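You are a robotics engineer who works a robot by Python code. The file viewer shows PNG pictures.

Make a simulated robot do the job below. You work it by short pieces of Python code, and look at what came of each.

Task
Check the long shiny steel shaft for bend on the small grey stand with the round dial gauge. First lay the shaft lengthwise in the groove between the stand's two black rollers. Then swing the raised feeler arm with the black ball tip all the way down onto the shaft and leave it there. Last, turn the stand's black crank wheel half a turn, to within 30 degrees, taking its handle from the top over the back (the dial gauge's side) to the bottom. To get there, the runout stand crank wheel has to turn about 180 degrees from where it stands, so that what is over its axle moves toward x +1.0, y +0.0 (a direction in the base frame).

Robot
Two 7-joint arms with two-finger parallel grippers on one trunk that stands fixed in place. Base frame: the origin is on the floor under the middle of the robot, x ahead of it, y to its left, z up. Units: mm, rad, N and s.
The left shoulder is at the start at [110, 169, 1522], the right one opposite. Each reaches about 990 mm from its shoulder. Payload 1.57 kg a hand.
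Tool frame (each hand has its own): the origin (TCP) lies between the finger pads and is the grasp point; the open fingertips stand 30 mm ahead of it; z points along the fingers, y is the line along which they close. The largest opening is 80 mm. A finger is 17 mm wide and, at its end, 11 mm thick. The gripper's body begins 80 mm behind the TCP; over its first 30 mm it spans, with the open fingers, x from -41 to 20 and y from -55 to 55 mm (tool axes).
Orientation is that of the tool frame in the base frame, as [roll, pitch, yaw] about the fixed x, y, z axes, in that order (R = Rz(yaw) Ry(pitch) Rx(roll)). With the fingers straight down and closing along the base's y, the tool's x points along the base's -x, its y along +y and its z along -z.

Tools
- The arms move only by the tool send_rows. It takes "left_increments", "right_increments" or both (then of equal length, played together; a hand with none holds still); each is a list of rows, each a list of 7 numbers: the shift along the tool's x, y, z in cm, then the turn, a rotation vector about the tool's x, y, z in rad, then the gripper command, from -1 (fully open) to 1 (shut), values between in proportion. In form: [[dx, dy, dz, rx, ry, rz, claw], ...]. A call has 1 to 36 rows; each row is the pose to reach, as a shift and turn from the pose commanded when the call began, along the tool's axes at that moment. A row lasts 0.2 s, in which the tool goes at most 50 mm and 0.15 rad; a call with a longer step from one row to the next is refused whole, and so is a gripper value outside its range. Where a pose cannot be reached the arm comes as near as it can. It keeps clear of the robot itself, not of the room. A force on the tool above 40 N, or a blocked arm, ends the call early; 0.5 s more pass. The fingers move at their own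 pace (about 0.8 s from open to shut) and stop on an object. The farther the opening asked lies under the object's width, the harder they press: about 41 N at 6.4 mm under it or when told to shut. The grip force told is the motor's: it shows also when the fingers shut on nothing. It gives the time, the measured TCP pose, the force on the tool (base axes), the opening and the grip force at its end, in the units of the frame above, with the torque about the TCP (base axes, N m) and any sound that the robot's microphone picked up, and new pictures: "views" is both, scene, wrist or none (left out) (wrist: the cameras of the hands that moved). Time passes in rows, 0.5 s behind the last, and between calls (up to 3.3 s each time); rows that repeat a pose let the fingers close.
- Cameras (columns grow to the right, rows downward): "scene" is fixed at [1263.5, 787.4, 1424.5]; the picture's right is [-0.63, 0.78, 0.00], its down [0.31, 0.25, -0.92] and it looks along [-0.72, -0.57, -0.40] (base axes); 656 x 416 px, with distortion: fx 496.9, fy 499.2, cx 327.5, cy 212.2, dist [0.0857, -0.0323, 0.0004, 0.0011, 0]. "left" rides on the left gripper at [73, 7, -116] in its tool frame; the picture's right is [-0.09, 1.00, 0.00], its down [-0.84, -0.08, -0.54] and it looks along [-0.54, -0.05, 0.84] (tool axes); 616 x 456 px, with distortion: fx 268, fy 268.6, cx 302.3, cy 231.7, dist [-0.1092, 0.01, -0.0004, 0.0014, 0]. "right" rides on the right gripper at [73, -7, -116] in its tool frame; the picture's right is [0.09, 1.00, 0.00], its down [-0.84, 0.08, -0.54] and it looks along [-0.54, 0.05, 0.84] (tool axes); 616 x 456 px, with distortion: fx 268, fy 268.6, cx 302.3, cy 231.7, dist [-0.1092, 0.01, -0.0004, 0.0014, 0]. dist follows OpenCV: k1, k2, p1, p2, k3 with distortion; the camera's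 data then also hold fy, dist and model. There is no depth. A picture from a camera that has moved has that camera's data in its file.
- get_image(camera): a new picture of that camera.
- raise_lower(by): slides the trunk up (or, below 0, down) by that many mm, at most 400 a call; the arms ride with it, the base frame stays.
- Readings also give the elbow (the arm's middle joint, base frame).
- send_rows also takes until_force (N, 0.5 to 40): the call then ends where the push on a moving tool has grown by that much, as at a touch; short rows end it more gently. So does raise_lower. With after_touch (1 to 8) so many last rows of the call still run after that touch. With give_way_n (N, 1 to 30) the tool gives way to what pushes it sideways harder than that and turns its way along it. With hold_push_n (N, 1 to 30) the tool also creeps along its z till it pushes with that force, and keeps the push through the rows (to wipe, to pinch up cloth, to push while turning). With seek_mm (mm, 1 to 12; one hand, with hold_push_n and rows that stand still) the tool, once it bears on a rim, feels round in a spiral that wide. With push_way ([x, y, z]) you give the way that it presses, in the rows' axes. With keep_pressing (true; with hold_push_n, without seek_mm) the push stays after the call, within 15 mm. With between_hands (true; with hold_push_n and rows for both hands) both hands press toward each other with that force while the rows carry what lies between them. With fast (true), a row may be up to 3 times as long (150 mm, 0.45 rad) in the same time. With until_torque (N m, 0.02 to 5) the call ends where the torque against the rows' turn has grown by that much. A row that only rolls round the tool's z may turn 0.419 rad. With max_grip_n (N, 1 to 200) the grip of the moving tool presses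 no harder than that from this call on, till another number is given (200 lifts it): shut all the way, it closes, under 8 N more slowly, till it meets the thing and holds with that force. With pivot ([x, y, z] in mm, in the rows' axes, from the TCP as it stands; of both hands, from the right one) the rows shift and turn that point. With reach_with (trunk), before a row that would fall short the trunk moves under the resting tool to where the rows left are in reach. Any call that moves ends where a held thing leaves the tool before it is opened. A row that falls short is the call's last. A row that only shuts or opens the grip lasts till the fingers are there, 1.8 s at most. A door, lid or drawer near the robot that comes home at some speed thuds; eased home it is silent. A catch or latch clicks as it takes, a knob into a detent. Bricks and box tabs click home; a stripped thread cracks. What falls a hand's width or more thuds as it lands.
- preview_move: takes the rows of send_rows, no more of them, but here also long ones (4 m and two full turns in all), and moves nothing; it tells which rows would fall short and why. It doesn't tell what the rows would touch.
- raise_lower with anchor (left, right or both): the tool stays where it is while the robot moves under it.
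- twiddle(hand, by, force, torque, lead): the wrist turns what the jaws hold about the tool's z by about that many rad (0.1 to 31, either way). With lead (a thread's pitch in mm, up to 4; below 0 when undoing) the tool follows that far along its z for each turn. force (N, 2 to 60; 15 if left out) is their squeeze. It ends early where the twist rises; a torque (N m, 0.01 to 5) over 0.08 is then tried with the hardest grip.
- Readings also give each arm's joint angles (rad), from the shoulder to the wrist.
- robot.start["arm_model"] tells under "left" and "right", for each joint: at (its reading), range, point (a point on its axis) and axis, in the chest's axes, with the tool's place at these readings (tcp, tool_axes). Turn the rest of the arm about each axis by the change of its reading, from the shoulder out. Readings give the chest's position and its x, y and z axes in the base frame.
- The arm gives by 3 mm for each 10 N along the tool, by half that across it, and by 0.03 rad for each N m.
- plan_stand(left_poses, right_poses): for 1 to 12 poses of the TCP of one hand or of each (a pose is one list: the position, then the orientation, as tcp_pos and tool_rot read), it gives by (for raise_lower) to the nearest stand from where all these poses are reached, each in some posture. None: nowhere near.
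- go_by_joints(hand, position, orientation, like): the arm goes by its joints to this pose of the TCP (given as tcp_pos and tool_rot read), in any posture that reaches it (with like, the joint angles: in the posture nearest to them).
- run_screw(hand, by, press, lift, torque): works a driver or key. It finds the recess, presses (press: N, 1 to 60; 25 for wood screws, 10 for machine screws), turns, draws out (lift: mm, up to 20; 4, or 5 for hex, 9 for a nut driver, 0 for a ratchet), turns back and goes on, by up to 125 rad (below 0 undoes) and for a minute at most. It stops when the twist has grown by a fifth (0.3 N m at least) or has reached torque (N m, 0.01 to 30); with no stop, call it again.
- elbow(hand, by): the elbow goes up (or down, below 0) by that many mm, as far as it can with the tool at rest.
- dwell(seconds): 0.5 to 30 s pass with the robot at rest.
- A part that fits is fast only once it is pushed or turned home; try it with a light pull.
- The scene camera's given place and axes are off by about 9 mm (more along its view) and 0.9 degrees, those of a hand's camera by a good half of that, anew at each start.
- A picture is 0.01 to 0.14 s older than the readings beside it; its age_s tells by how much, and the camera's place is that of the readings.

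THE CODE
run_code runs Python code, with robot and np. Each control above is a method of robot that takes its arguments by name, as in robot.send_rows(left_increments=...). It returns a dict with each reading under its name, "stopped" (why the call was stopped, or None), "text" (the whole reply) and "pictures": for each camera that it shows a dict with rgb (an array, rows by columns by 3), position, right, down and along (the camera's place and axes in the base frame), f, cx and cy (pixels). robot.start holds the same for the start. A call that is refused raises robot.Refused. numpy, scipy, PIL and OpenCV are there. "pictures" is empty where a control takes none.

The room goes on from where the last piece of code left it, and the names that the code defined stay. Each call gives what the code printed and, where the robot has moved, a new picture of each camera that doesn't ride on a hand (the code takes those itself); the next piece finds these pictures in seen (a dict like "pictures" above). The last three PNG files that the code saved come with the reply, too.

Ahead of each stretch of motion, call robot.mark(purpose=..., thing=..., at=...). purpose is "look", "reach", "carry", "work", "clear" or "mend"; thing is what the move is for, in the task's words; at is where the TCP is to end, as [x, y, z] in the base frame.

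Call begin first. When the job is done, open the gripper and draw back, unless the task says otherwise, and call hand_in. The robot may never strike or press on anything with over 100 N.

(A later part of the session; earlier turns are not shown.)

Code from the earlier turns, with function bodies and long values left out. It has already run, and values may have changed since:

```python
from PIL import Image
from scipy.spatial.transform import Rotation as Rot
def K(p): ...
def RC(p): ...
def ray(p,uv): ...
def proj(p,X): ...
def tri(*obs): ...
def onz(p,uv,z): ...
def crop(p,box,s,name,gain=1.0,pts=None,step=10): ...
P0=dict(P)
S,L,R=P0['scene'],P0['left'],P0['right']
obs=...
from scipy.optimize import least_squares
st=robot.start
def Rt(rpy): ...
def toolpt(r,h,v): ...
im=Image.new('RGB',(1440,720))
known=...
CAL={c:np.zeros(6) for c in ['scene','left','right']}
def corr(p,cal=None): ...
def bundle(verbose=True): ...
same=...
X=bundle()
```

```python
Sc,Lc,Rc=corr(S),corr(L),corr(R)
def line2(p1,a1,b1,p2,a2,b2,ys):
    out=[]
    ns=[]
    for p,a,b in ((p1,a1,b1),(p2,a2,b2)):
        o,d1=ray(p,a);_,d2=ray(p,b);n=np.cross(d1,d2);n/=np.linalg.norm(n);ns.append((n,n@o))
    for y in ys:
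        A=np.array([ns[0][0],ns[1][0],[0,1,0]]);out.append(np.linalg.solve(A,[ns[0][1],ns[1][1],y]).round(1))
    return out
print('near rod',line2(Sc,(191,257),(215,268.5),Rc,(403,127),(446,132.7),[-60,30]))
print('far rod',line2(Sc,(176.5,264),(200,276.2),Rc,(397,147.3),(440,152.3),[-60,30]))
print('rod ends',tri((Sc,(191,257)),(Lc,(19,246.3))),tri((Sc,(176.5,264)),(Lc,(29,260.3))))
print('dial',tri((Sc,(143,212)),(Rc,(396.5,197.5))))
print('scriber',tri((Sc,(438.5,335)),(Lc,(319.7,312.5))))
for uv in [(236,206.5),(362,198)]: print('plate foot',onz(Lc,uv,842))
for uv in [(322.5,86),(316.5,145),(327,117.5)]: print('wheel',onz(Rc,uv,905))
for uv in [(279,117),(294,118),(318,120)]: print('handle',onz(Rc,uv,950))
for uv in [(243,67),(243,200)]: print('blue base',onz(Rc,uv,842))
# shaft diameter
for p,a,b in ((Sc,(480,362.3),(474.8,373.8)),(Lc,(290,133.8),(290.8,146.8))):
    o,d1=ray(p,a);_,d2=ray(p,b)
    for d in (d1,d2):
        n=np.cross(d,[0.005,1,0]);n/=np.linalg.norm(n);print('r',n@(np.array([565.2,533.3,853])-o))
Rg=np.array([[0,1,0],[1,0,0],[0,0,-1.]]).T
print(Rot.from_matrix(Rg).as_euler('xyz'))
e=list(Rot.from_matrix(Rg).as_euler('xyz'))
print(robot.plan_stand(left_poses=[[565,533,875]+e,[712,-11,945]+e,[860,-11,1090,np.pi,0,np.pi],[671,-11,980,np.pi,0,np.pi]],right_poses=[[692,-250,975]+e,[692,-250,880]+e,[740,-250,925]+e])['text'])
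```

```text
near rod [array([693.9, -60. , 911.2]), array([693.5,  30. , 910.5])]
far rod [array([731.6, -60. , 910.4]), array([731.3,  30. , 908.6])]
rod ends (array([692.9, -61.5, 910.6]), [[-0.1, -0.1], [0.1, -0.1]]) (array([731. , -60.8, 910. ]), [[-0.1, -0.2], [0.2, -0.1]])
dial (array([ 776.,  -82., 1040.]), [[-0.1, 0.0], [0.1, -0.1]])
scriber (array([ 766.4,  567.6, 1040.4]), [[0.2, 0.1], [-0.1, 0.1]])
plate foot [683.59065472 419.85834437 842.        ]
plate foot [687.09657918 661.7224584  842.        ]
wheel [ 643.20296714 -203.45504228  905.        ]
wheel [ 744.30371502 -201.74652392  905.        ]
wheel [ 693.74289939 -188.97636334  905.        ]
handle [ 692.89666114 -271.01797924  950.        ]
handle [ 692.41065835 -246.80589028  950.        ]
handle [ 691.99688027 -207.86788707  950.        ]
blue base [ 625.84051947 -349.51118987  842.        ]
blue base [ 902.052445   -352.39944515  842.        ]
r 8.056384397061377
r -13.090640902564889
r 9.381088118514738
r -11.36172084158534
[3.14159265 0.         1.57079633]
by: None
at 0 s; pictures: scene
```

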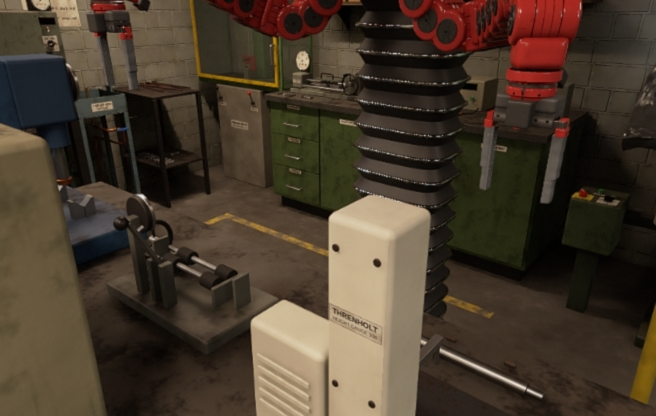

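```python
for p in [[565,533,875]+e,[712,-11,945]+e,[860,-11,1090,np.pi,0,np.pi],[671,-11,980,np.pi,0,np.pi]]:
    print('L',p,robot.plan_stand(left_poses=[p])['text'])
e2=[np.pi,0,-np.pi/2]
for p in [[692,-250,975]+e,[692,-250,880]+e,[740,-250,925]+e,[692,-250,975]+e2,[692,-250,880]+e2,[860,-11,1090,np.pi,0,np.pi],[671,-11,980,np.pi,0,np.pi]]:
    print('R',p,robot.plan_stand(right_poses=[p])['text'])
```

```text
L [565, 533, 875, np.float64(3.141592653589793), np.float64(0.0), np.float64(1.5707963267948966)] by: -300.0
L [712, -11, 945, np.float64(3.141592653589793), np.float64(0.0), np.float64(1.5707963267948966)] by: None
L [860, -11, 1090, 3.141592653589793, 0, 3.141592653589793] by: None
L [671, -11, 980, 3.141592653589793, 0, 3.141592653589793] by: -200.0
R [692, -250, 975, np.float64(3.141592653589793), np.float64(0.0), np.float64(1.5707963267948966)] by: -200.0
R [692, -250, 880, np.float64(3.141592653589793), np.float64(0.0), np.float64(1.5707963267948966)] by: -300.0
R [740, -250, 925, np.float64(3.141592653589793), np.float64(0.0), np.float64(1.5707963267948966)] by: None
R [692, -250, 975, 3.141592653589793, 0, -1.5707963267948966] by: -200.0
R [692, -250, 880, 3.141592653589793, 0, -1.5707963267948966] by: -300.0
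R [860, -11, 1090, 3.141592653589793, 0, 3.141592653589793] by: None
R [671, -11, 980, 3.141592653589793, 0, 3.141592653589793] by: -200.0
at 0 s; pictures: scene
```

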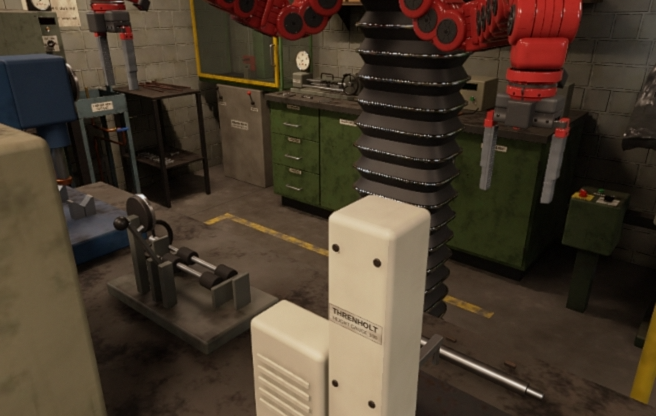

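```python
def Ry(d): return Rot.from_euler('y',d,degrees=True).as_matrix()
def Rz(d): return Rot.from_euler('z',d,degrees=True).as_matrix()
def Rx(d): return Rot.from_euler('x',d,degrees=True).as_matrix()
Rd=np.diag([-1.,1,-1])
def pose6(p,R): return [float(v) for v in list(p)+list(Rot.from_matrix(R).as_euler('xyz'))]
def ps(h,c,R,back=22,dz=0):
    p=np.array(c,float)-R[:,2]*back+[0,0,dz]
    r=robot.plan_stand(**{h+'_poses':[pose6(p,R)]}); return r['by']
for dz in (200,220,240,260,280):
    print(dz,'pick',ps('left',(565,533,853),Rg,dz=dz),
      'place',[ps('left',(712,-11,931),Ry(-t)@Rg,dz=dz) for t in (5,10,15,20)],
      'ballL',[ps('left',(860,-11,1067),Ry(-t)@Rd,dz=dz) for t in (40,50,60)],
      'crank',[[ps('right',c,Ry(-t)@Rg,dz=dz) for c in ((692,-250,955),(737,-250,910),(724,-250,878),(692,-250,865))] for t in (10,20)])
```

```text
200 pick -100.0 place [-100.0, 0.0, 0.0, 0.0] ballL [0.0, 0.0, 0.0] crank [[0.0, 0.0, 0.0, 0.0], [0.0, 0.0, 0.0, 0.0]]
220 pick 0.0 place [-100.0, 0.0, 0.0, 0.0] ballL [0.0, 0.0, 0.0] crank [[0.0, 0.0, 0.0, 0.0], [0.0, 0.0, 0.0, 0.0]]
240 pick 0.0 place [0.0, 0.0, 0.0, 0.0] ballL [0.0, 0.0, 0.0] crank [[0.0, 0.0, 0.0, 0.0], [-100.0, 0.0, 0.0, 0.0]]
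260 pick 0.0 place [0.0, 0.0, 0.0, 0.0] ballL [0.0, 0.0, 0.0] crank [[0.0, 0.0, 0.0, 0.0], [-100.0, 0.0, 0.0, 0.0]]
280 pick 0.0 place [0.0, 0.0, 0.0, 0.0] ballL [None, 0.0, 0.0] crank [[0.0, 0.0, 0.0, 0.0], [-100.0, 0.0, 0.0, 0.0]]
at 0 s; pictures: scene
```

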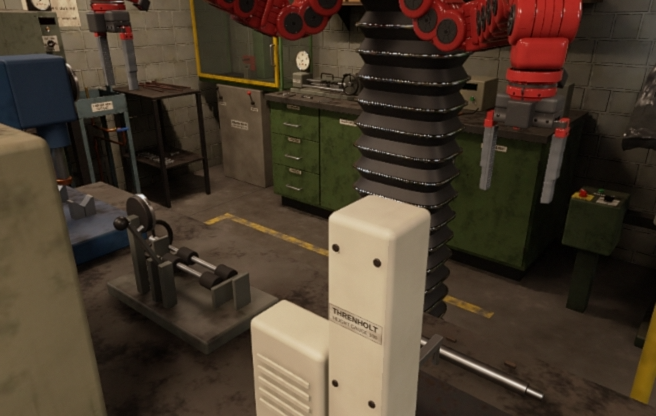

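```python
print('pole',onz(Lc,(349,47),0), 'press ram',tri((Sc,(62,181)),(Rc,(97,123))))
robot.mark(purpose='reach',thing='long shiny steel shaft',at=[530,560,948])
r=robot.raise_lower(by=-240); print(r['text'])
def shot(c):
    p=robot.get_image(camera=c)['pictures'][c]; p['cam']=c; return p
def big(p,name,s=2,gain=1.2,pts=None): crop(p,(0,0,p['rgb'].shape[1],p['rgb'].shape[0]),s,name,gain,pts,step=50)
L1=shot('left');R1=shot('right');r1=r
big(L1,'a.png',pts=proj(corr(L1),[X[k] for k in X if k[:2] in('sh','ch')]))
big(R1,'b.png',pts=proj(corr(R1),[X[k] for k in X if k[:2] not in('sh','ch')]))
```

```text
pole [396.14709957 763.824529     0.        ] press ram (array([ 713.3, -566.9,  979. ]), [[1.0, 0.4], [-0.8, 1.2]])
time_s: 3.9
left_tcp_pos: [529.1, 560.5, 949.3]
left_tool_rot: [-3.139, -0.002, 3.14]
left_wrist_force: [0.4, -1.0, 0.5]
left_wrist_torque: [0.03, -0.01, 0.0]
left_width: 80.0
left_gripper_force: 0.0
left_joint angles: [1.443, 0.59, -0.454, 0.052, 0.168, -0.634, -0.49]
left_elbow: [354.4, 468.4, 1192.9]
right_tcp_pos: [689.5, -239.4, 1048.8]
right_tool_rot: [3.141, 0.001, -3.141]
right_wrist_force: [-0.1, -0.8, -0.1]
right_wrist_torque: [0.0, 0.03, 0.0]
right_width: 79.9
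right_gripper_force: 0.1
right_joint angles: [0.579, 0.653, -0.284, 0.047, 0.236, -0.693, 0.07]
right_elbow: [493.9, -253.4, 1266.6]
trunk travel left (down, up): [-595.0, 295.0]
chest position: [4.3, 0.7, 1194.9]
chest axes: [[1.0, 0.0, -0.003], [0.0, 1.0, -0.0008], [0.003, 0.0008, 1.0]]
at 4 s; pictures: scene, a.png, b.png
```

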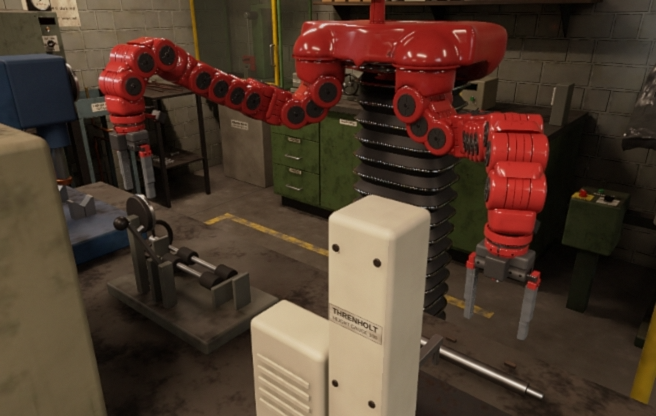

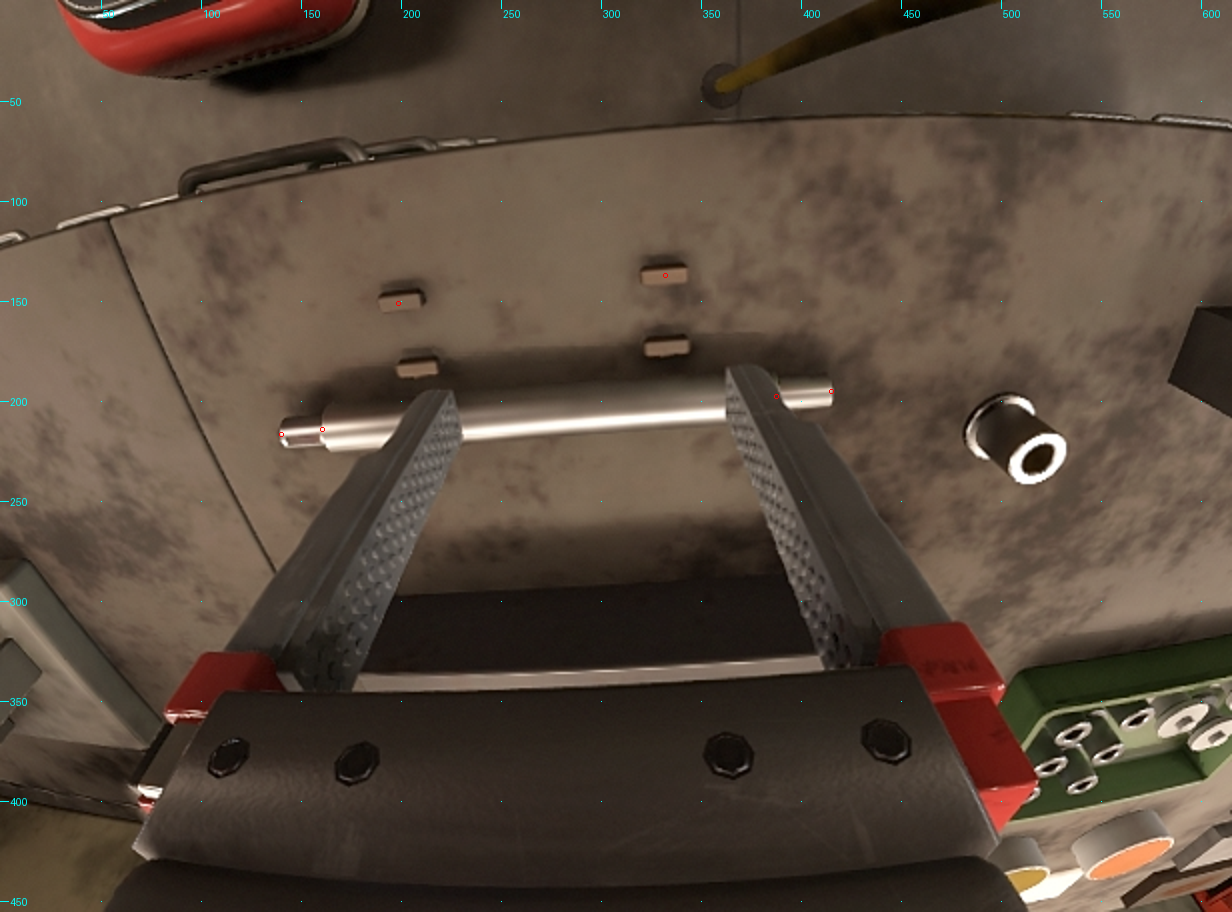

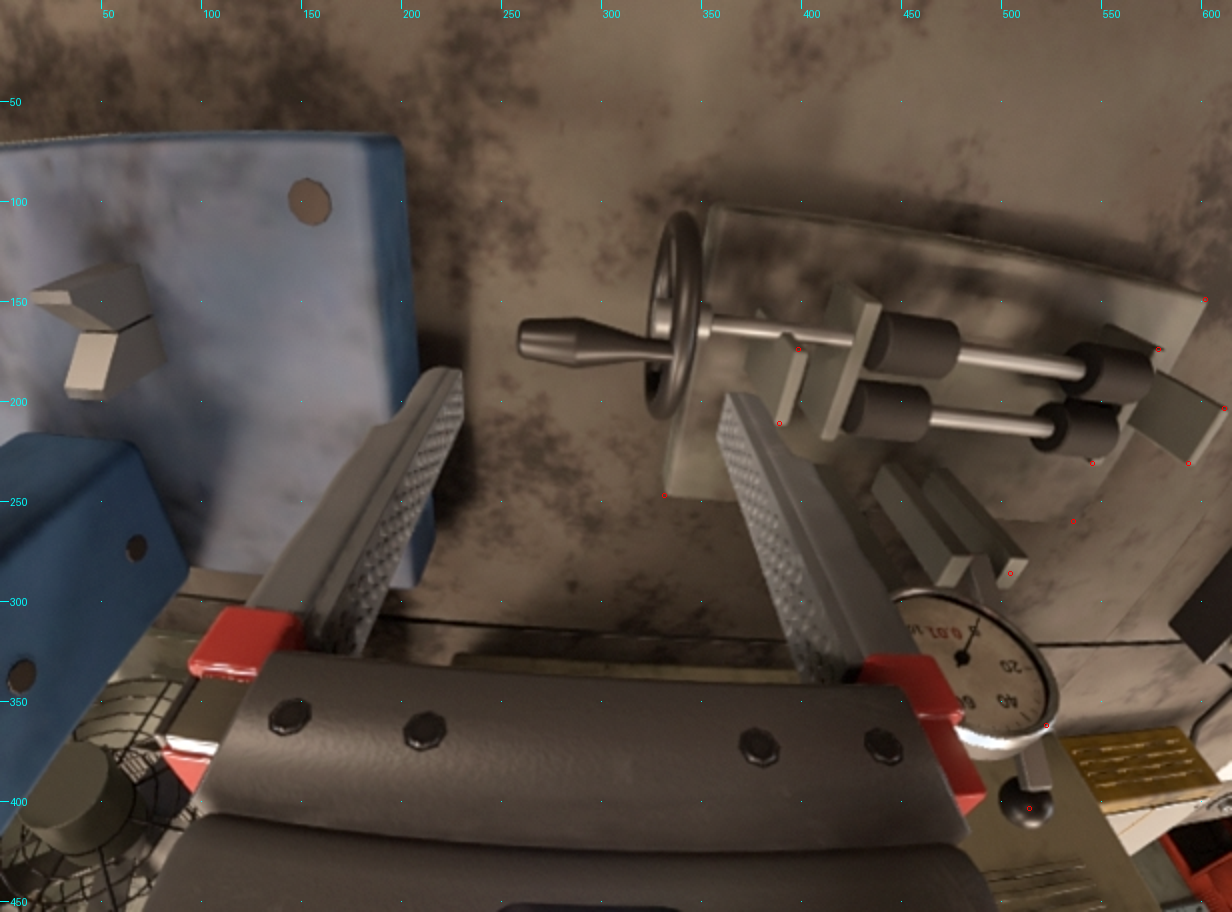

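```python
crop(L1,(130,125,430,235),5,'a.png',1.2)
crop(R1,(250,95,470,260),6,'b.png',1.3)
crop(R1,(426,130,616,420),4,'c.png',1.3)
```

```text
at 4 s; pictures: a.png, b.png, c.png
```

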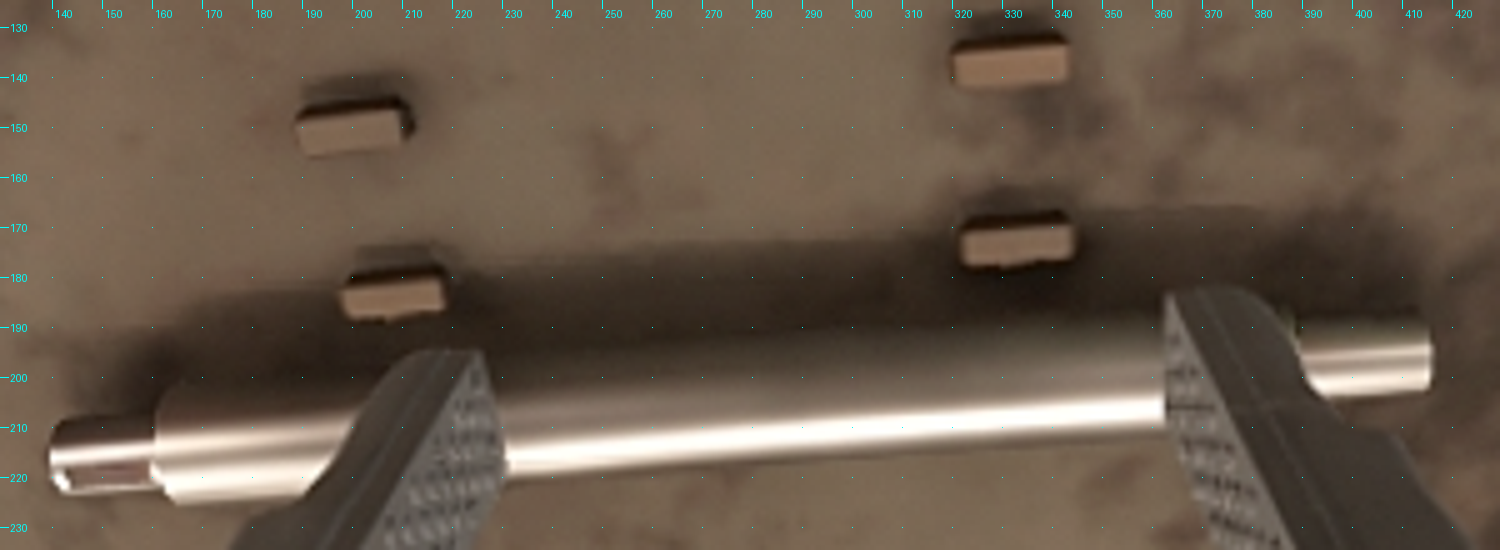

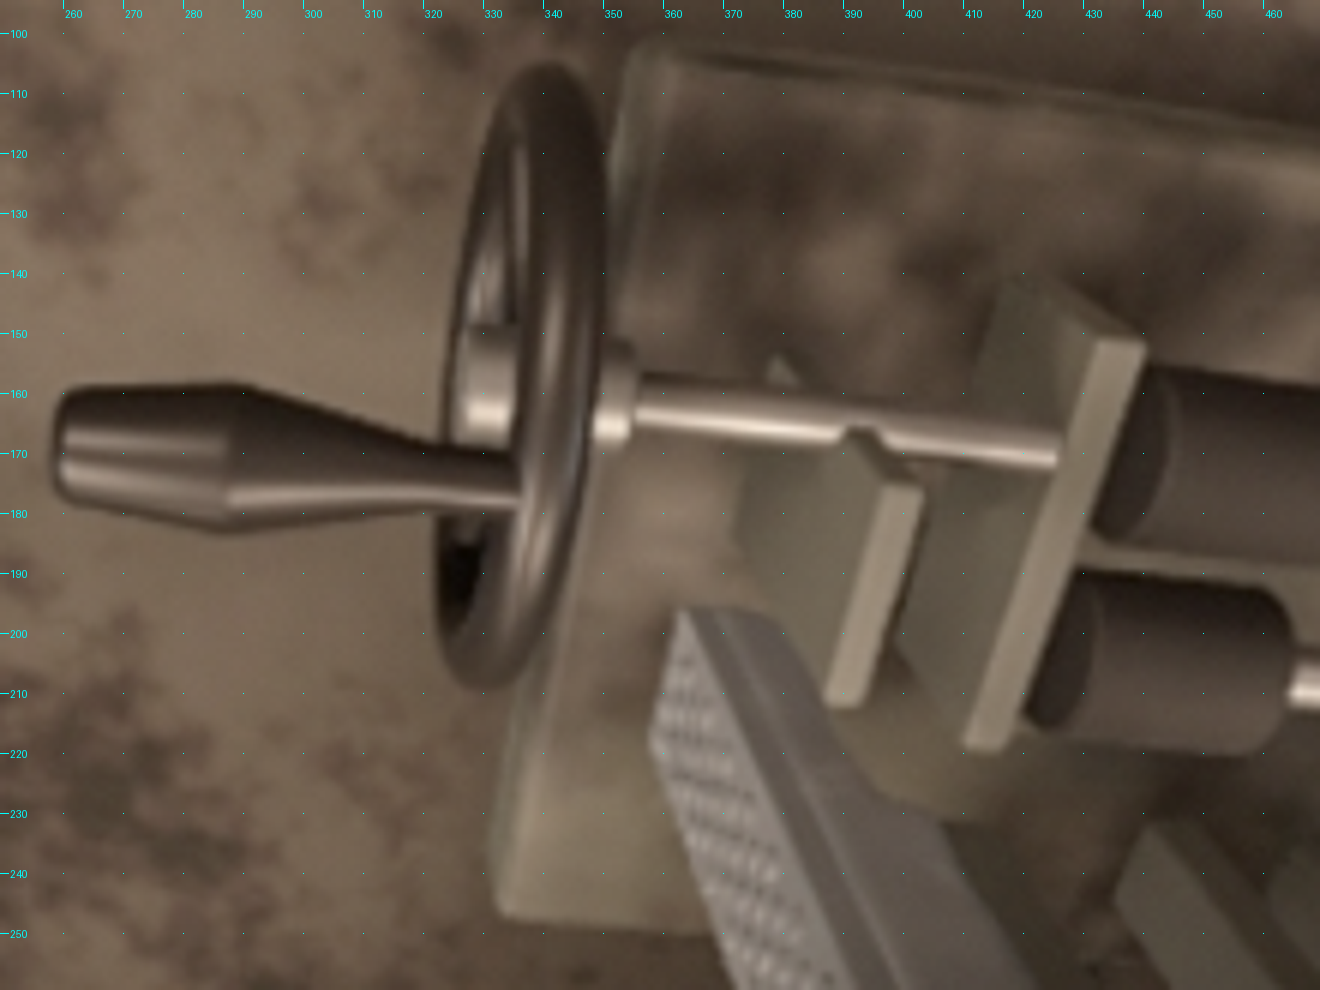

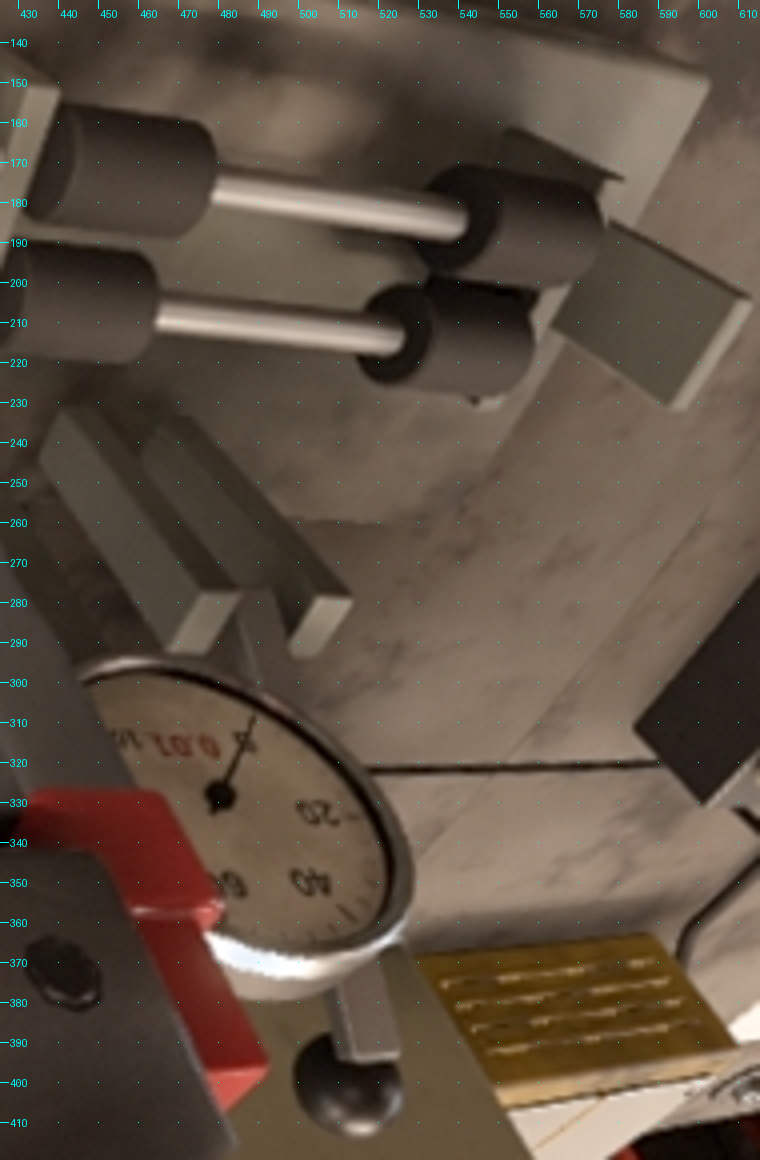

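```python
S1=shot('scene')
add={'shaft_endL':(L1,(415,195.3)),'shaft_endR':(L1,(142,215.8)),'shaft_shR':(L1,(164,213.3)),'chock1':(L1,(331.8,137.5)),'chock2':(L1,(199.5,151)),
'ball':(R1,(512.3,400)),'base_near_left':(R1,(603,149.5)),'base_far_right':(R1,(332.5,247.5)),'stopL_top_near':(R1,(611.5,204.3)),'stopL_top_far':(R1,(594.3,231.7)),
'plateL_top_far':(R1,(546,231.7)),'post_top':(R1,(505.5,286)),'stopR_top_far':(R1,(389.7,212.2)),'stopR_top_near':(R1,(400.7,174.8))}
for k,v in add.items(): obs[k].append(v)
obs['dial']=[(R,(396.5,197.5)),(R1,(480.3,328.3))]
obs['handle_end']=[(R,(278.7,117)),(R1,(258.7,168.5))]
obs['handle_bulge']=[(R,(294,118)),(R1,(288,170.7))]
obs['handle_root']=[(R,(318,120)),(R1,(335.5,174.5))]
obs['hub_in']=[(R,(330.3,117.7)),(R1,(355.3,160.5))]
obs['plateR_near']=[(R,(377,110.8)),(R1,(436.5,150.8))]
obs['plateR_far']=[(R,(368,154.3)),(R1,(413.2,219.5))]
obs['post2_top']=[(L,(38,299.3)),(R1,(476,285))]
obs['rodN_L']=[(R,(445.5,132.5)),(R1,(540,185.3))]
obs['rodF_L']=[(R,(439,152.2)),(R1,(524.5,214))]
obs['rodN_R']=[(S,(191.5,257)),(L,(19.5,246.3))]
obs['rodF_R']=[(S,(177,264)),(L,(29.5,260.3))]
same+=[('plateR_near','plateL_top_near',2,.5),('plateR_far','plateL_top_far',2,.5),('post_top','post2_top',2,.3),('rodN_L','rodN_R',2,.3),('rodF_L','rodF_R',2,.3),('rodN_L','rodF_L',2,.3),('hub_in','rodN_R',2,.3),('handle_end','handle_bulge',2,.3),('handle_root','handle_bulge',2,.3),('stopL_top_far','stopR_top_far',2,.3)]
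X=bundle()
pts=proj(corr(S1),[toolpt(r1,h,(0,s*45.5,30)) for h in('left','right') for s in(-1,1)])
crop(S1,(450,270,550,350),8,'a.png',1.3,pts)
crop(S1,(100,140,200,260),8,'b.png',1.3,pts)
```

```text
rms 0.5627532744513332
scene [ 1.1 -4.3 -3.9] [ 0.5  -0.16 -0.09]
left [3.9 1.1 3.6] [ 0.34 -0.07 -0.21]
right [ 2.6 -0.9 -2.5] [-0.16  0.5   0.33]
ball [ 860.9  -10.  1064.9] [[0.1, 0.2], [0.7, -0.5], [-1.2, -1.1], [0.4, 1.2]]
base_near_left [645.6 158.9 867.5] [[0.3, 0.4], [-0.5, 0.1], [0.5, 0.1], [-0.3, 0.0]]
base_far_left [829.1 157.6 867.5] [[-0.4, 0.4], [-0.3, -0.2], [0.5, -0.2]]
base_far_right [ 829.4 -177.4  867.4] [[0.1, -0.2], [-0.0, 0.2], [0.0, 0.0]]
stopL_top_near [693.7 124.1 938.4] [[-0.5, -0.2], [-0.0, 0.0], [0.3, -0.1], [0.1, 0.1]]
stopL_top_far [731.2 124.2 938.5] [[0.6, 0.1], [-0.0, 0.4], [-0.1, -0.1], [-0.3, -0.0]]
plateL_top_far [751.5  82.6 912.3] [[0.0, 0.1], [-0.1, -0.2], [0.1, 0.4], [-0.1, -0.2]]
plateL_top_near [673.7  83.2 912.3] [[-0.1, 0.2], [0.1, -0.0]]
post_top [798.9   9.4 963.7] [[0.1, -0.0], [0.1, 0.0], [0.1, -0.3], [-0.2, 0.2]]
stopR_top_far [ 730.9 -143.3  938.5] [[-0.7, 0.0], [-0.1, 0.0], [0.2, -0.2]]
stopR_top_near [ 692.3 -143.7  938.6] [[0.4, 0.1], [0.1, 0.2], [-0.2, -0.0]]
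pin_tip [ 821.7  -10.7 1044.9] [[-0.4, 0.3], [-0.2, 0.2], [0.3, -0.4]]
shaft_endL [565.5 658.3 853.7] [[0.1, -0.1], [-0.4, 0.3], [0.2, -0.1]]
shaft_shL [565.9 634.6 853.6] [[0.4, -0.0], [-0.4, 0.2]]
shaft_endR [563.8 411.  854.2] [[1.0, -0.7], [-1.1, -0.3], [-0.2, 0.3]]
shaft_shR [563.7 432.9 853.3] [[1.1, -0.8], [-0.1, 0.5], [-0.6, 0.3]]
chock1 [513.2 588.8 846. ] [[-0.7, 0.2], [-0.0, -0.1], [0.2, -0.1]]
chock2 [513.5 480.2 845.9] [[-0.3, -0.4], [0.5, -0.2], [-0.0, 0.1]]
dial [ 777.4  -80.6 1039. ] [[-0.3, 0.2], [0.2, -0.1]]
handle_end [ 692.3 -269.4  955.6] [[0.2, -0.2], [-0.1, 0.1]]
handle_bulge [ 692.1 -245.3  955.6] [[0.1, 0.0], [-0.0, -0.0]]
handle_root [ 691.7 -206.2  955.6] [[0.5, 0.1], [-0.2, -0.1]]
hub_in [ 692.  -181.4  911.9] [[0.7, -0.6], [-0.3, 0.3]]
plateR_near [ 672.9 -102.8  912.3] [[0.0, 0.2], [-0.0, -0.1]]
plateR_far [ 751.1 -102.5  912.3] [[-0.1, 0.2], [0.0, -0.1]]
post2_top [798.4 -30.2 963.7] [[0.0, 0.3], [0.0, -0.1]]
rodN_L [693.5  35.3 911.9] [[0.5, 0.1], [-0.3, -0.2]]
rodF_L [730.9  35.2 911.9] [[0.5, 0.0], [-0.3, -0.1]]
rodN_R [693.6 -56.6 911.9] [[0.1, 0.0], [-0.1, 0.1]]
rodF_R [731.6 -55.3 911.8] [[0.1, -0.2], [-0.0, 0.3]]
[[0.7, -0.6], [0.8, -0.0], [-0.8, -0.1], [-0.7, 0.5], [-0.1, -0.0], [-0.2, 0.4], [0.0, -0.1], [0.3, 0.1], [0.4, -0.5], [0.0, -0.1], [0.2, -0.5], [0.7, -0.1]]
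at 4 s; pictures: a.png, b.png
```

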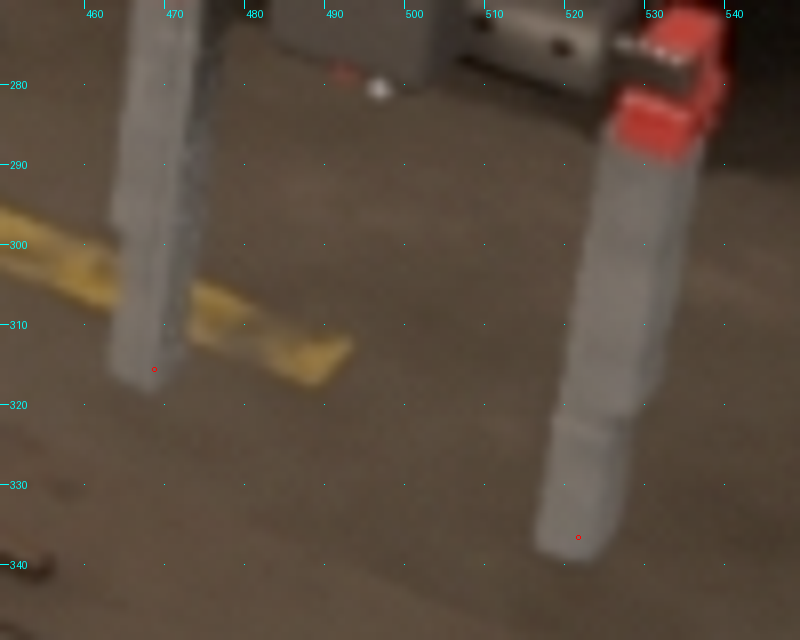

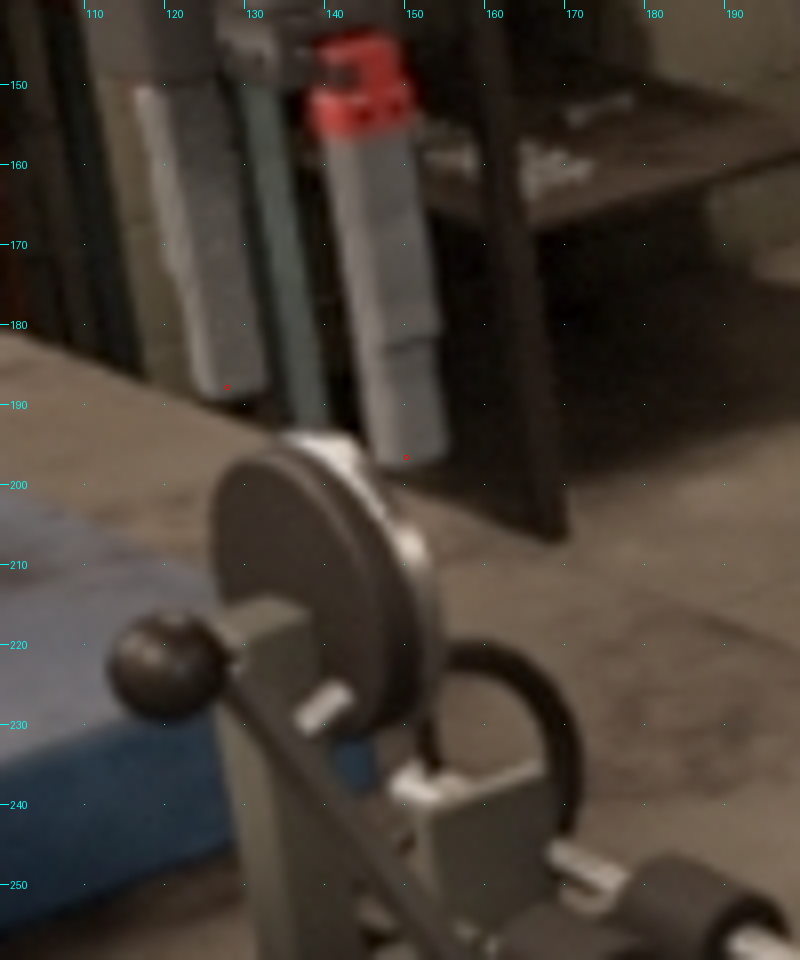

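```python
from scipy.spatial.transform import Slerp
CMD={h:(np.array(r1[h+'_tcp_pos'],float),Rt(r1[h+'_tool_rot'])) for h in('left','right')}
def claw(w): return float(np.clip(1-w/40.,-1,1))
def rows(h,path):
    p0,R0=CMD[h]
    return [[float(v) for v in list(R0.T@(np.array(p)-p0)/10)+list(Rot.from_matrix(R0.T@R).as_rotvec())]+[claw(w)] for p,R,w in path]
def ss(t): t=np.clip(t,0,1); return t*t*(3-2*t)
def rint(A,B,t): return A@Rot.from_rotvec(Rot.from_matrix(A.T@B).as_rotvec()*t).as_matrix()
def steps(h,path):
    q=[CMD[h]+(0,)]+path
    return max(np.linalg.norm(a[0]-b[0]) for a,b in zip(q,q[1:])),max(Rot.from_matrix(a[1].T@b[1]).magnitude() for a,b in zip(q,q[1:]))
def prev(**paths):
    for h in paths: print(h,len(paths[h]),steps(h,paths[h]))
    r=robot.preview_move(**{h+'_increments':rows(h,p) for h,p in paths.items()}); print(r['text']); return r
def go(left=None,right=None,**kw):
    paths={h:p for h,p in(('left',left),('right',right)) if p}
    r=robot.send_rows(**{h+'_increments':rows(h,p) for h,p in paths.items()},**kw)
    print(r['text'])
    for h,p in paths.items():
        m=(np.array(r[h+'_tcp_pos'],float),Rt(r[h+'_tool_rot']))
        print(h,'err',(m[0]-p[-1][0]).round(1),np.degrees(Rot.from_matrix(m[1]@p[-1][1].T).as_rotvec()).round(2))
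        CMD[h]=m if r['stopped'] else (np.array(p[-1][0],float),p[-1][1])
    return r
Rp=Rz(-0.4)@Rg
p0,R0=CMD['left']; tgt=np.array([564.8,534.2,882.])
path=[];N=20
for i in range(1,N+1):
    a=ss(i/16); b=ss((i-4)/16)
    p=p0+(tgt-p0)*[a,a,b**1.5]
    path.append((p,rint(R0,Rp,a),80+(46-80)*ss(i/10)))
r=prev(left=path)
```

```text
left 20 (np.float64(7.60586723922883), 0.146998211690832)
every row is in reach
at 4 s; pictures: scene
```

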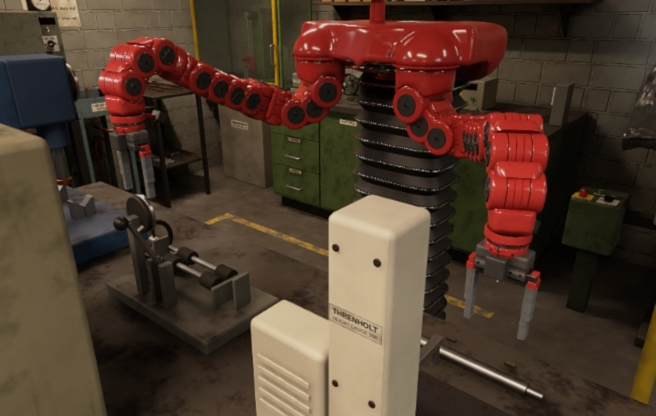

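```python
robot.mark(purpose='reach',thing='long shiny steel shaft',at=[564.8,534.2,875.5])
r=go(left=path); r2=r
L2=shot('left')
big(L2,'a.png',pts=proj(corr(L2),[X[k] for k in X if k[:2] in('sh','ch')]+[[564.8,534.2,853.6]]))
```

```text
time_s: 9.1
left_tcp_pos: [565.3, 534.1, 881.9]
left_tool_rot: [3.138, 0.001, 1.566]
left_wrist_force: [-0.5, -0.2, 0.6]
left_wrist_torque: [0.0, 0.0, 0.0]
left_width: 46.7
left_gripper_force: 0.0
left_joint angles: [1.33, 0.569, -0.436, 0.005, 0.108, -0.559, -2.023]
left_elbow: [384.6, 451.3, 1158.8]
right_tcp_pos: [690.7, -239.6, 1048.2]
right_tool_rot: [3.141, 0.001, -3.141]
right_wrist_force: [-0.8, 0.4, 0.2]
right_wrist_torque: [0.02, 0.02, 0.04]
right_width: 79.9
right_gripper_force: 0.1
right_joint angles: [0.574, 0.654, -0.281, 0.045, 0.236, -0.691, 0.068]
right_elbow: [493.6, -252.5, 1269.3]
left joints allow a turn about the tool's z of: [0.873, -5.061]
trunk travel left (down, up): [-595.0, 295.0]
chest position: [4.5, 0.7, 1194.9]
chest axes: [[1.0, 0.0, -0.0032], [0.0, 1.0, -0.0007], [0.0032, 0.0007, 1.0]]
left err [ 0.5 -0.1 -0.1] [-0.06 -0.21  0.13]
at 9 s; pictures: scene, a.png
```

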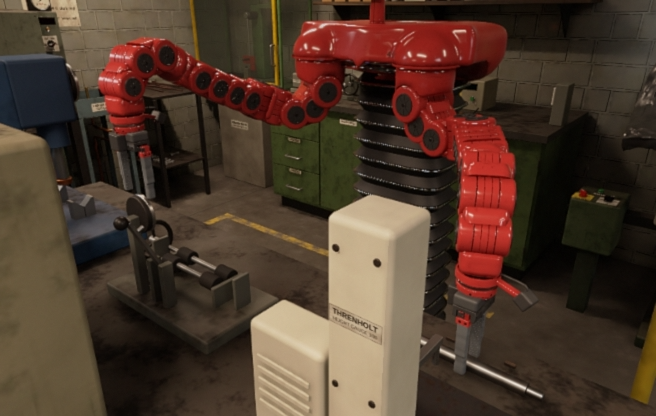

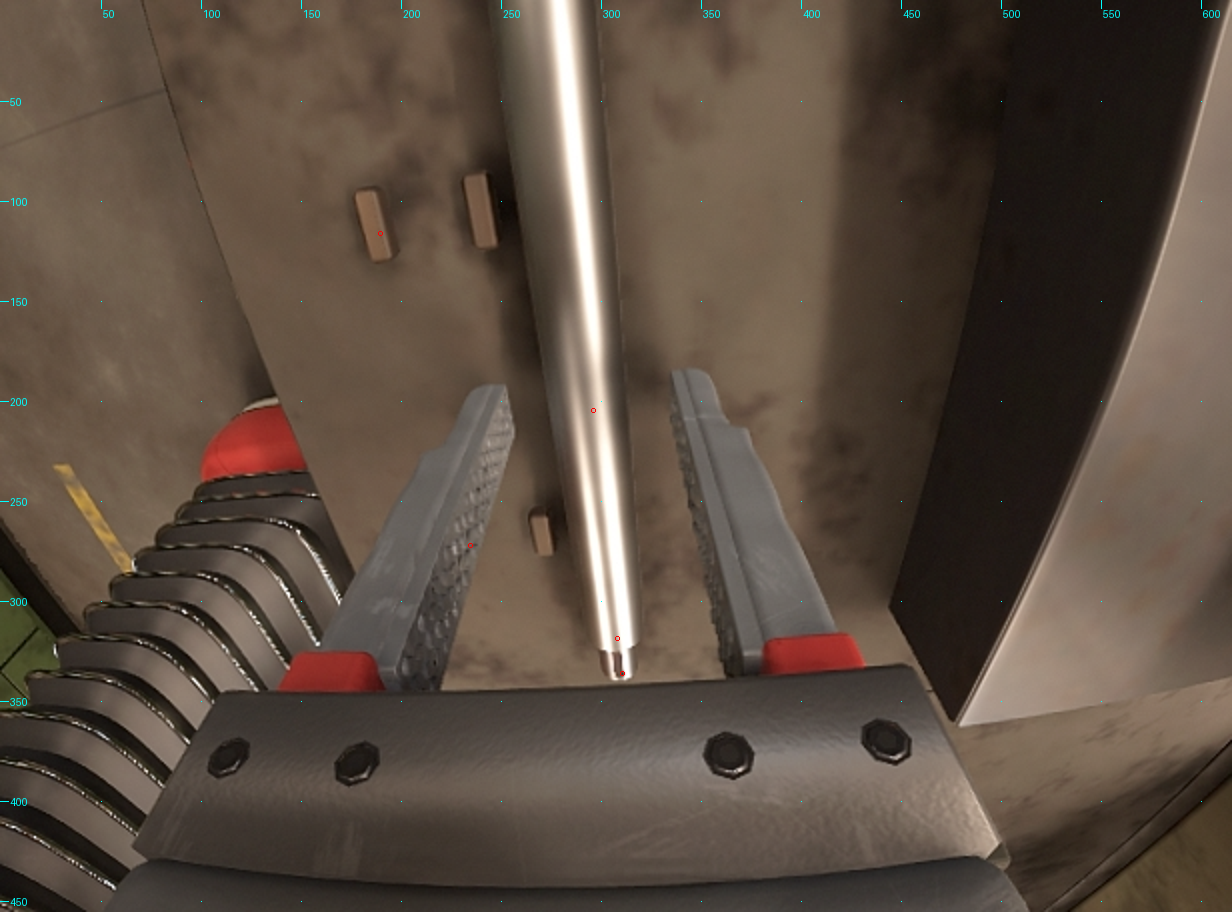

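```python
obs['chock1'].append((L2,(185.7,112)))
obs['chock3']=[(L,(318.3,123.2)),(L1,(333,173.5)),(L2,(239.5,104.7))]
obs['chock4']=[(L,(252.3,129.5)),(L1,(208,184)),(L2,(270.5,266.8))]
same+=[('chock1','chock3',2,.3),('chock4','chock3',2,.3)]
known+=[(S1,(467.8,316.2),toolpt(r1,'left',(0,-45.5,30))),(S1,(521.3,337.5),toolpt(r1,'left',(0,45.5,30))),(S1,(128.5,188.5),toolpt(r1,'right',(0,-45.5,30))),(S1,(150.8,196.7),toolpt(r1,'right',(0,45.5,30)))]
X=bundle()
S2=shot('scene')
crop(S2,(420,320,550,410),8,'a.png',1.4,proj(corr(S2),[toolpt(r2,'left',(0,s*28.8,30)) for s in(-1,1)]))
crop(L2,(160,70,360,350),4,'b.png',1.2)
```

```text
rms 0.7287454754702335
scene [ 1.7 -3.  -5.4] [ 0.58 -0.16 -0.21]
left [5.1 1.8 2.5] [ 0.43  0.01 -0.2 ]
right [ 2.4 -0.9 -2.5] [-0.18  0.57  0.34]
ball [ 861.5   -9.1 1064.6] [[0.1, 0.2], [0.7, -0.4], [-1.1, -1.0], [0.4, 0.9]]
base_near_left [645.5 159.9 867.2] [[0.3, 0.5], [-0.6, 0.1], [0.5, 0.1], [-0.3, -0.0]]
base_far_left [829.3 158.8 867.2] [[-0.4, 0.5], [-0.4, -0.2], [0.5, -0.3]]
base_far_right [ 829.7 -176.9  867.1] [[-0.0, -0.3], [-0.1, 0.2], [0.1, -0.0]]
stopL_top_near [693.8 125.1 938.2] [[-0.5, -0.1], [-0.1, -0.0], [0.4, -0.1], [0.1, 0.0]]
stopL_top_far [731.3 125.3 938.3] [[0.7, 0.2], [-0.1, 0.4], [-0.1, -0.1], [-0.3, -0.1]]
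plateL_top_far [751.7  83.6 912. ] [[0.0, 0.2], [-0.1, -0.2], [0.1, 0.4], [-0.1, -0.2]]
plateL_top_near [673.8  84.1 912. ] [[-0.2, 0.2], [0.2, -0.0]]
post_top [799.3  10.3 963.4] [[0.1, 0.0], [0.0, 0.1], [0.2, -0.2], [-0.2, 0.1]]
stopR_top_far [ 731.1 -143.   938.3] [[-0.7, -0.0], [-0.2, 0.0], [0.3, -0.2]]
stopR_top_near [ 692.4 -143.4  938.3] [[0.4, 0.0], [0.0, 0.2], [-0.1, -0.0]]
pin_tip [ 822.2   -9.9 1044.5] [[-0.4, 0.3], [-0.2, 0.2], [0.3, -0.3]]
shaft_endL [565.2 659.9 854.5] [[0.3, 0.0], [-0.6, 0.6], [0.1, -0.2]]
shaft_shL [565.3 636.2 854.3] [[0.6, -0.0], [-0.6, 0.2]]
shaft_endR [563.6 412.4 854.9] [[0.8, -0.5], [-0.8, -0.2], [-0.2, 0.2]]
shaft_shR [563.6 434.2 853.9] [[0.9, -0.6], [0.1, 0.7], [-0.6, 0.2]]
chock1 [512.8 590.9 847.1] [[-0.1, 0.3], [0.2, 0.1], [1.0, -0.3], [0.2, 0.6]]
chock2 [513.2 481.7 847. ] [[-0.2, -0.5], [0.4, 0.1], [-0.0, 0.0]]
dial [ 777.5  -80.2 1039. ] [[-0.3, 0.2], [0.2, -0.1]]
handle_end [ 692.4 -269.3  955.2] [[0.1, -0.2], [-0.1, 0.1]]
handle_bulge [ 692.2 -245.2  955.2] [[-0.1, -0.0], [0.0, 0.0]]
handle_root [ 691.9 -206.   955.2] [[0.4, 0.1], [-0.2, -0.1]]
hub_in [ 692.1 -181.1  911.5] [[0.6, -0.6], [-0.3, 0.3]]
plateR_near [ 672.9 -102.3  912. ] [[-0.0, 0.2], [0.0, -0.1]]
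plateR_far [ 751.3 -102.   912. ] [[-0.1, 0.2], [0.1, -0.1]]
post2_top [798.8 -29.4 963.4] [[-0.0, 0.4], [0.0, -0.2]]
rodN_L [693.6  36.1 911.6] [[0.5, 0.2], [-0.3, -0.2]]
rodF_L [731.1  36.1 911.5] [[0.5, 0.0], [-0.3, -0.1]]
rodN_R [693.7 -55.8 911.5] [[0.1, 0.1], [-0.1, 0.2]]
rodF_R [731.8 -54.4 911.5] [[0.2, -0.1], [-0.1, 0.3]]
chock3 [542.6 590.9 847.1] [[0.3, -0.5], [1.0, -0.6], [0.6, 0.5]]
chock4 [542.2 482.1 847.1] [[0.4, -0.7], [0.8, -0.4], [0.5, 1.3]]
[[-1.1, -0.9], [-0.9, -0.5], [-3.6, -0.4], [-3.4, 0.1], [-0.1, -0.0], [-0.2, 0.4], [-0.0, -0.1], [0.3, 0.1], [-0.2, -0.2], [-0.8, 0.3], [0.6, -0.5], [1.1, -0.2], [0.3, -0.4], [-0.4, -0.6], [-0.5, -0.7], [-0.5, -0.2]]
at 9 s; pictures: a.png, b.png
```

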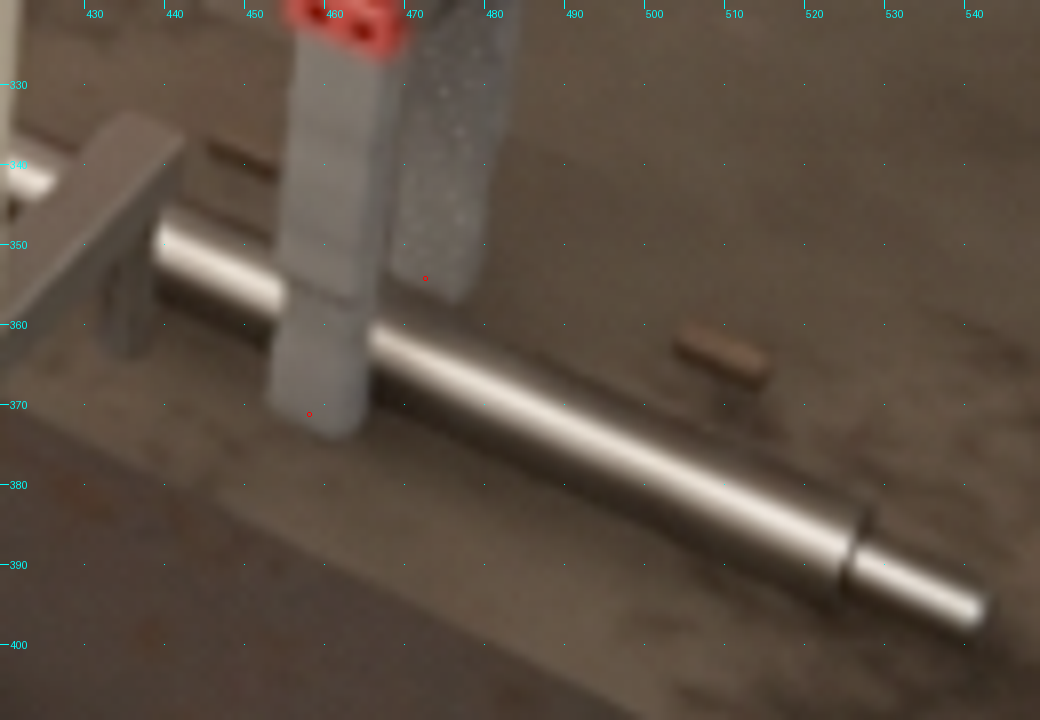

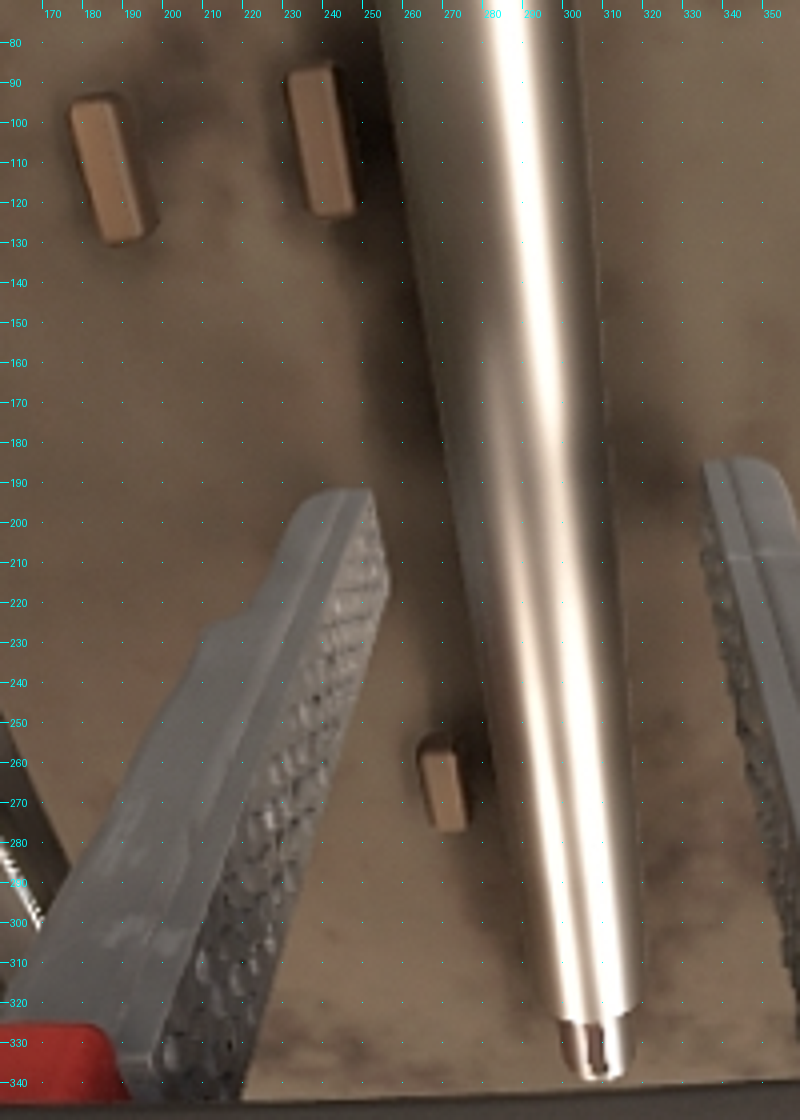

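```python
g=np.array([564.3,535.3,876.2])
path=[(np.array([564.5,534.8,879]),Rp,46),(g,Rp,46),(g,Rp,0),(g,Rp,0)]
r=go(left=path); r3=r
L3=shot('left'); big(L3,'a.png')
```

```text
time_s: 10.5
left_tcp_pos: [565.9, 534.1, 876.2]
left_tool_rot: [3.14, 0.0, 1.568]
left_wrist_force: [-1.0, -1.0, 2.1]
left_mean force: [-0.55, -0.97, 0.93]
left_wrist_torque: [0.01, 0.04, 0.07]
left_width: 23.6
left_gripper_force: 41.0
left_joint angles: [1.321, 0.567, -0.431, 0.002, 0.103, -0.553, -2.026]
left_elbow: [386.6, 448.3, 1157.5]
right_tcp_pos: [690.5, -239.8, 1048.1]
right_tool_rot: [3.141, 0.001, -3.141]
right_wrist_force: [0.3, -0.5, -0.5]
right_mean force: [0.02, 0.28, 0.14]
right_wrist_torque: [0.0, -0.02, 0.02]
right_width: 79.9
right_gripper_force: 0.0
right_joint angles: [0.574, 0.654, -0.281, 0.044, 0.234, -0.689, 0.068]
right_elbow: [493.6, -252.5, 1269.3]
left joints allow a turn about the tool's z of: [0.873, -5.061]
trunk travel left (down, up): [-595.0, 295.0]
chest position: [4.3, 0.4, 1194.9]
chest axes: [[1.0, 0.0, -0.003], [0.0, 1.0, -0.0005], [0.003, 0.0005, 1.0]]
left err [ 1.6 -1.2  0. ] [-0.   -0.09  0.24]
at 11 s; pictures: scene, a.png
```

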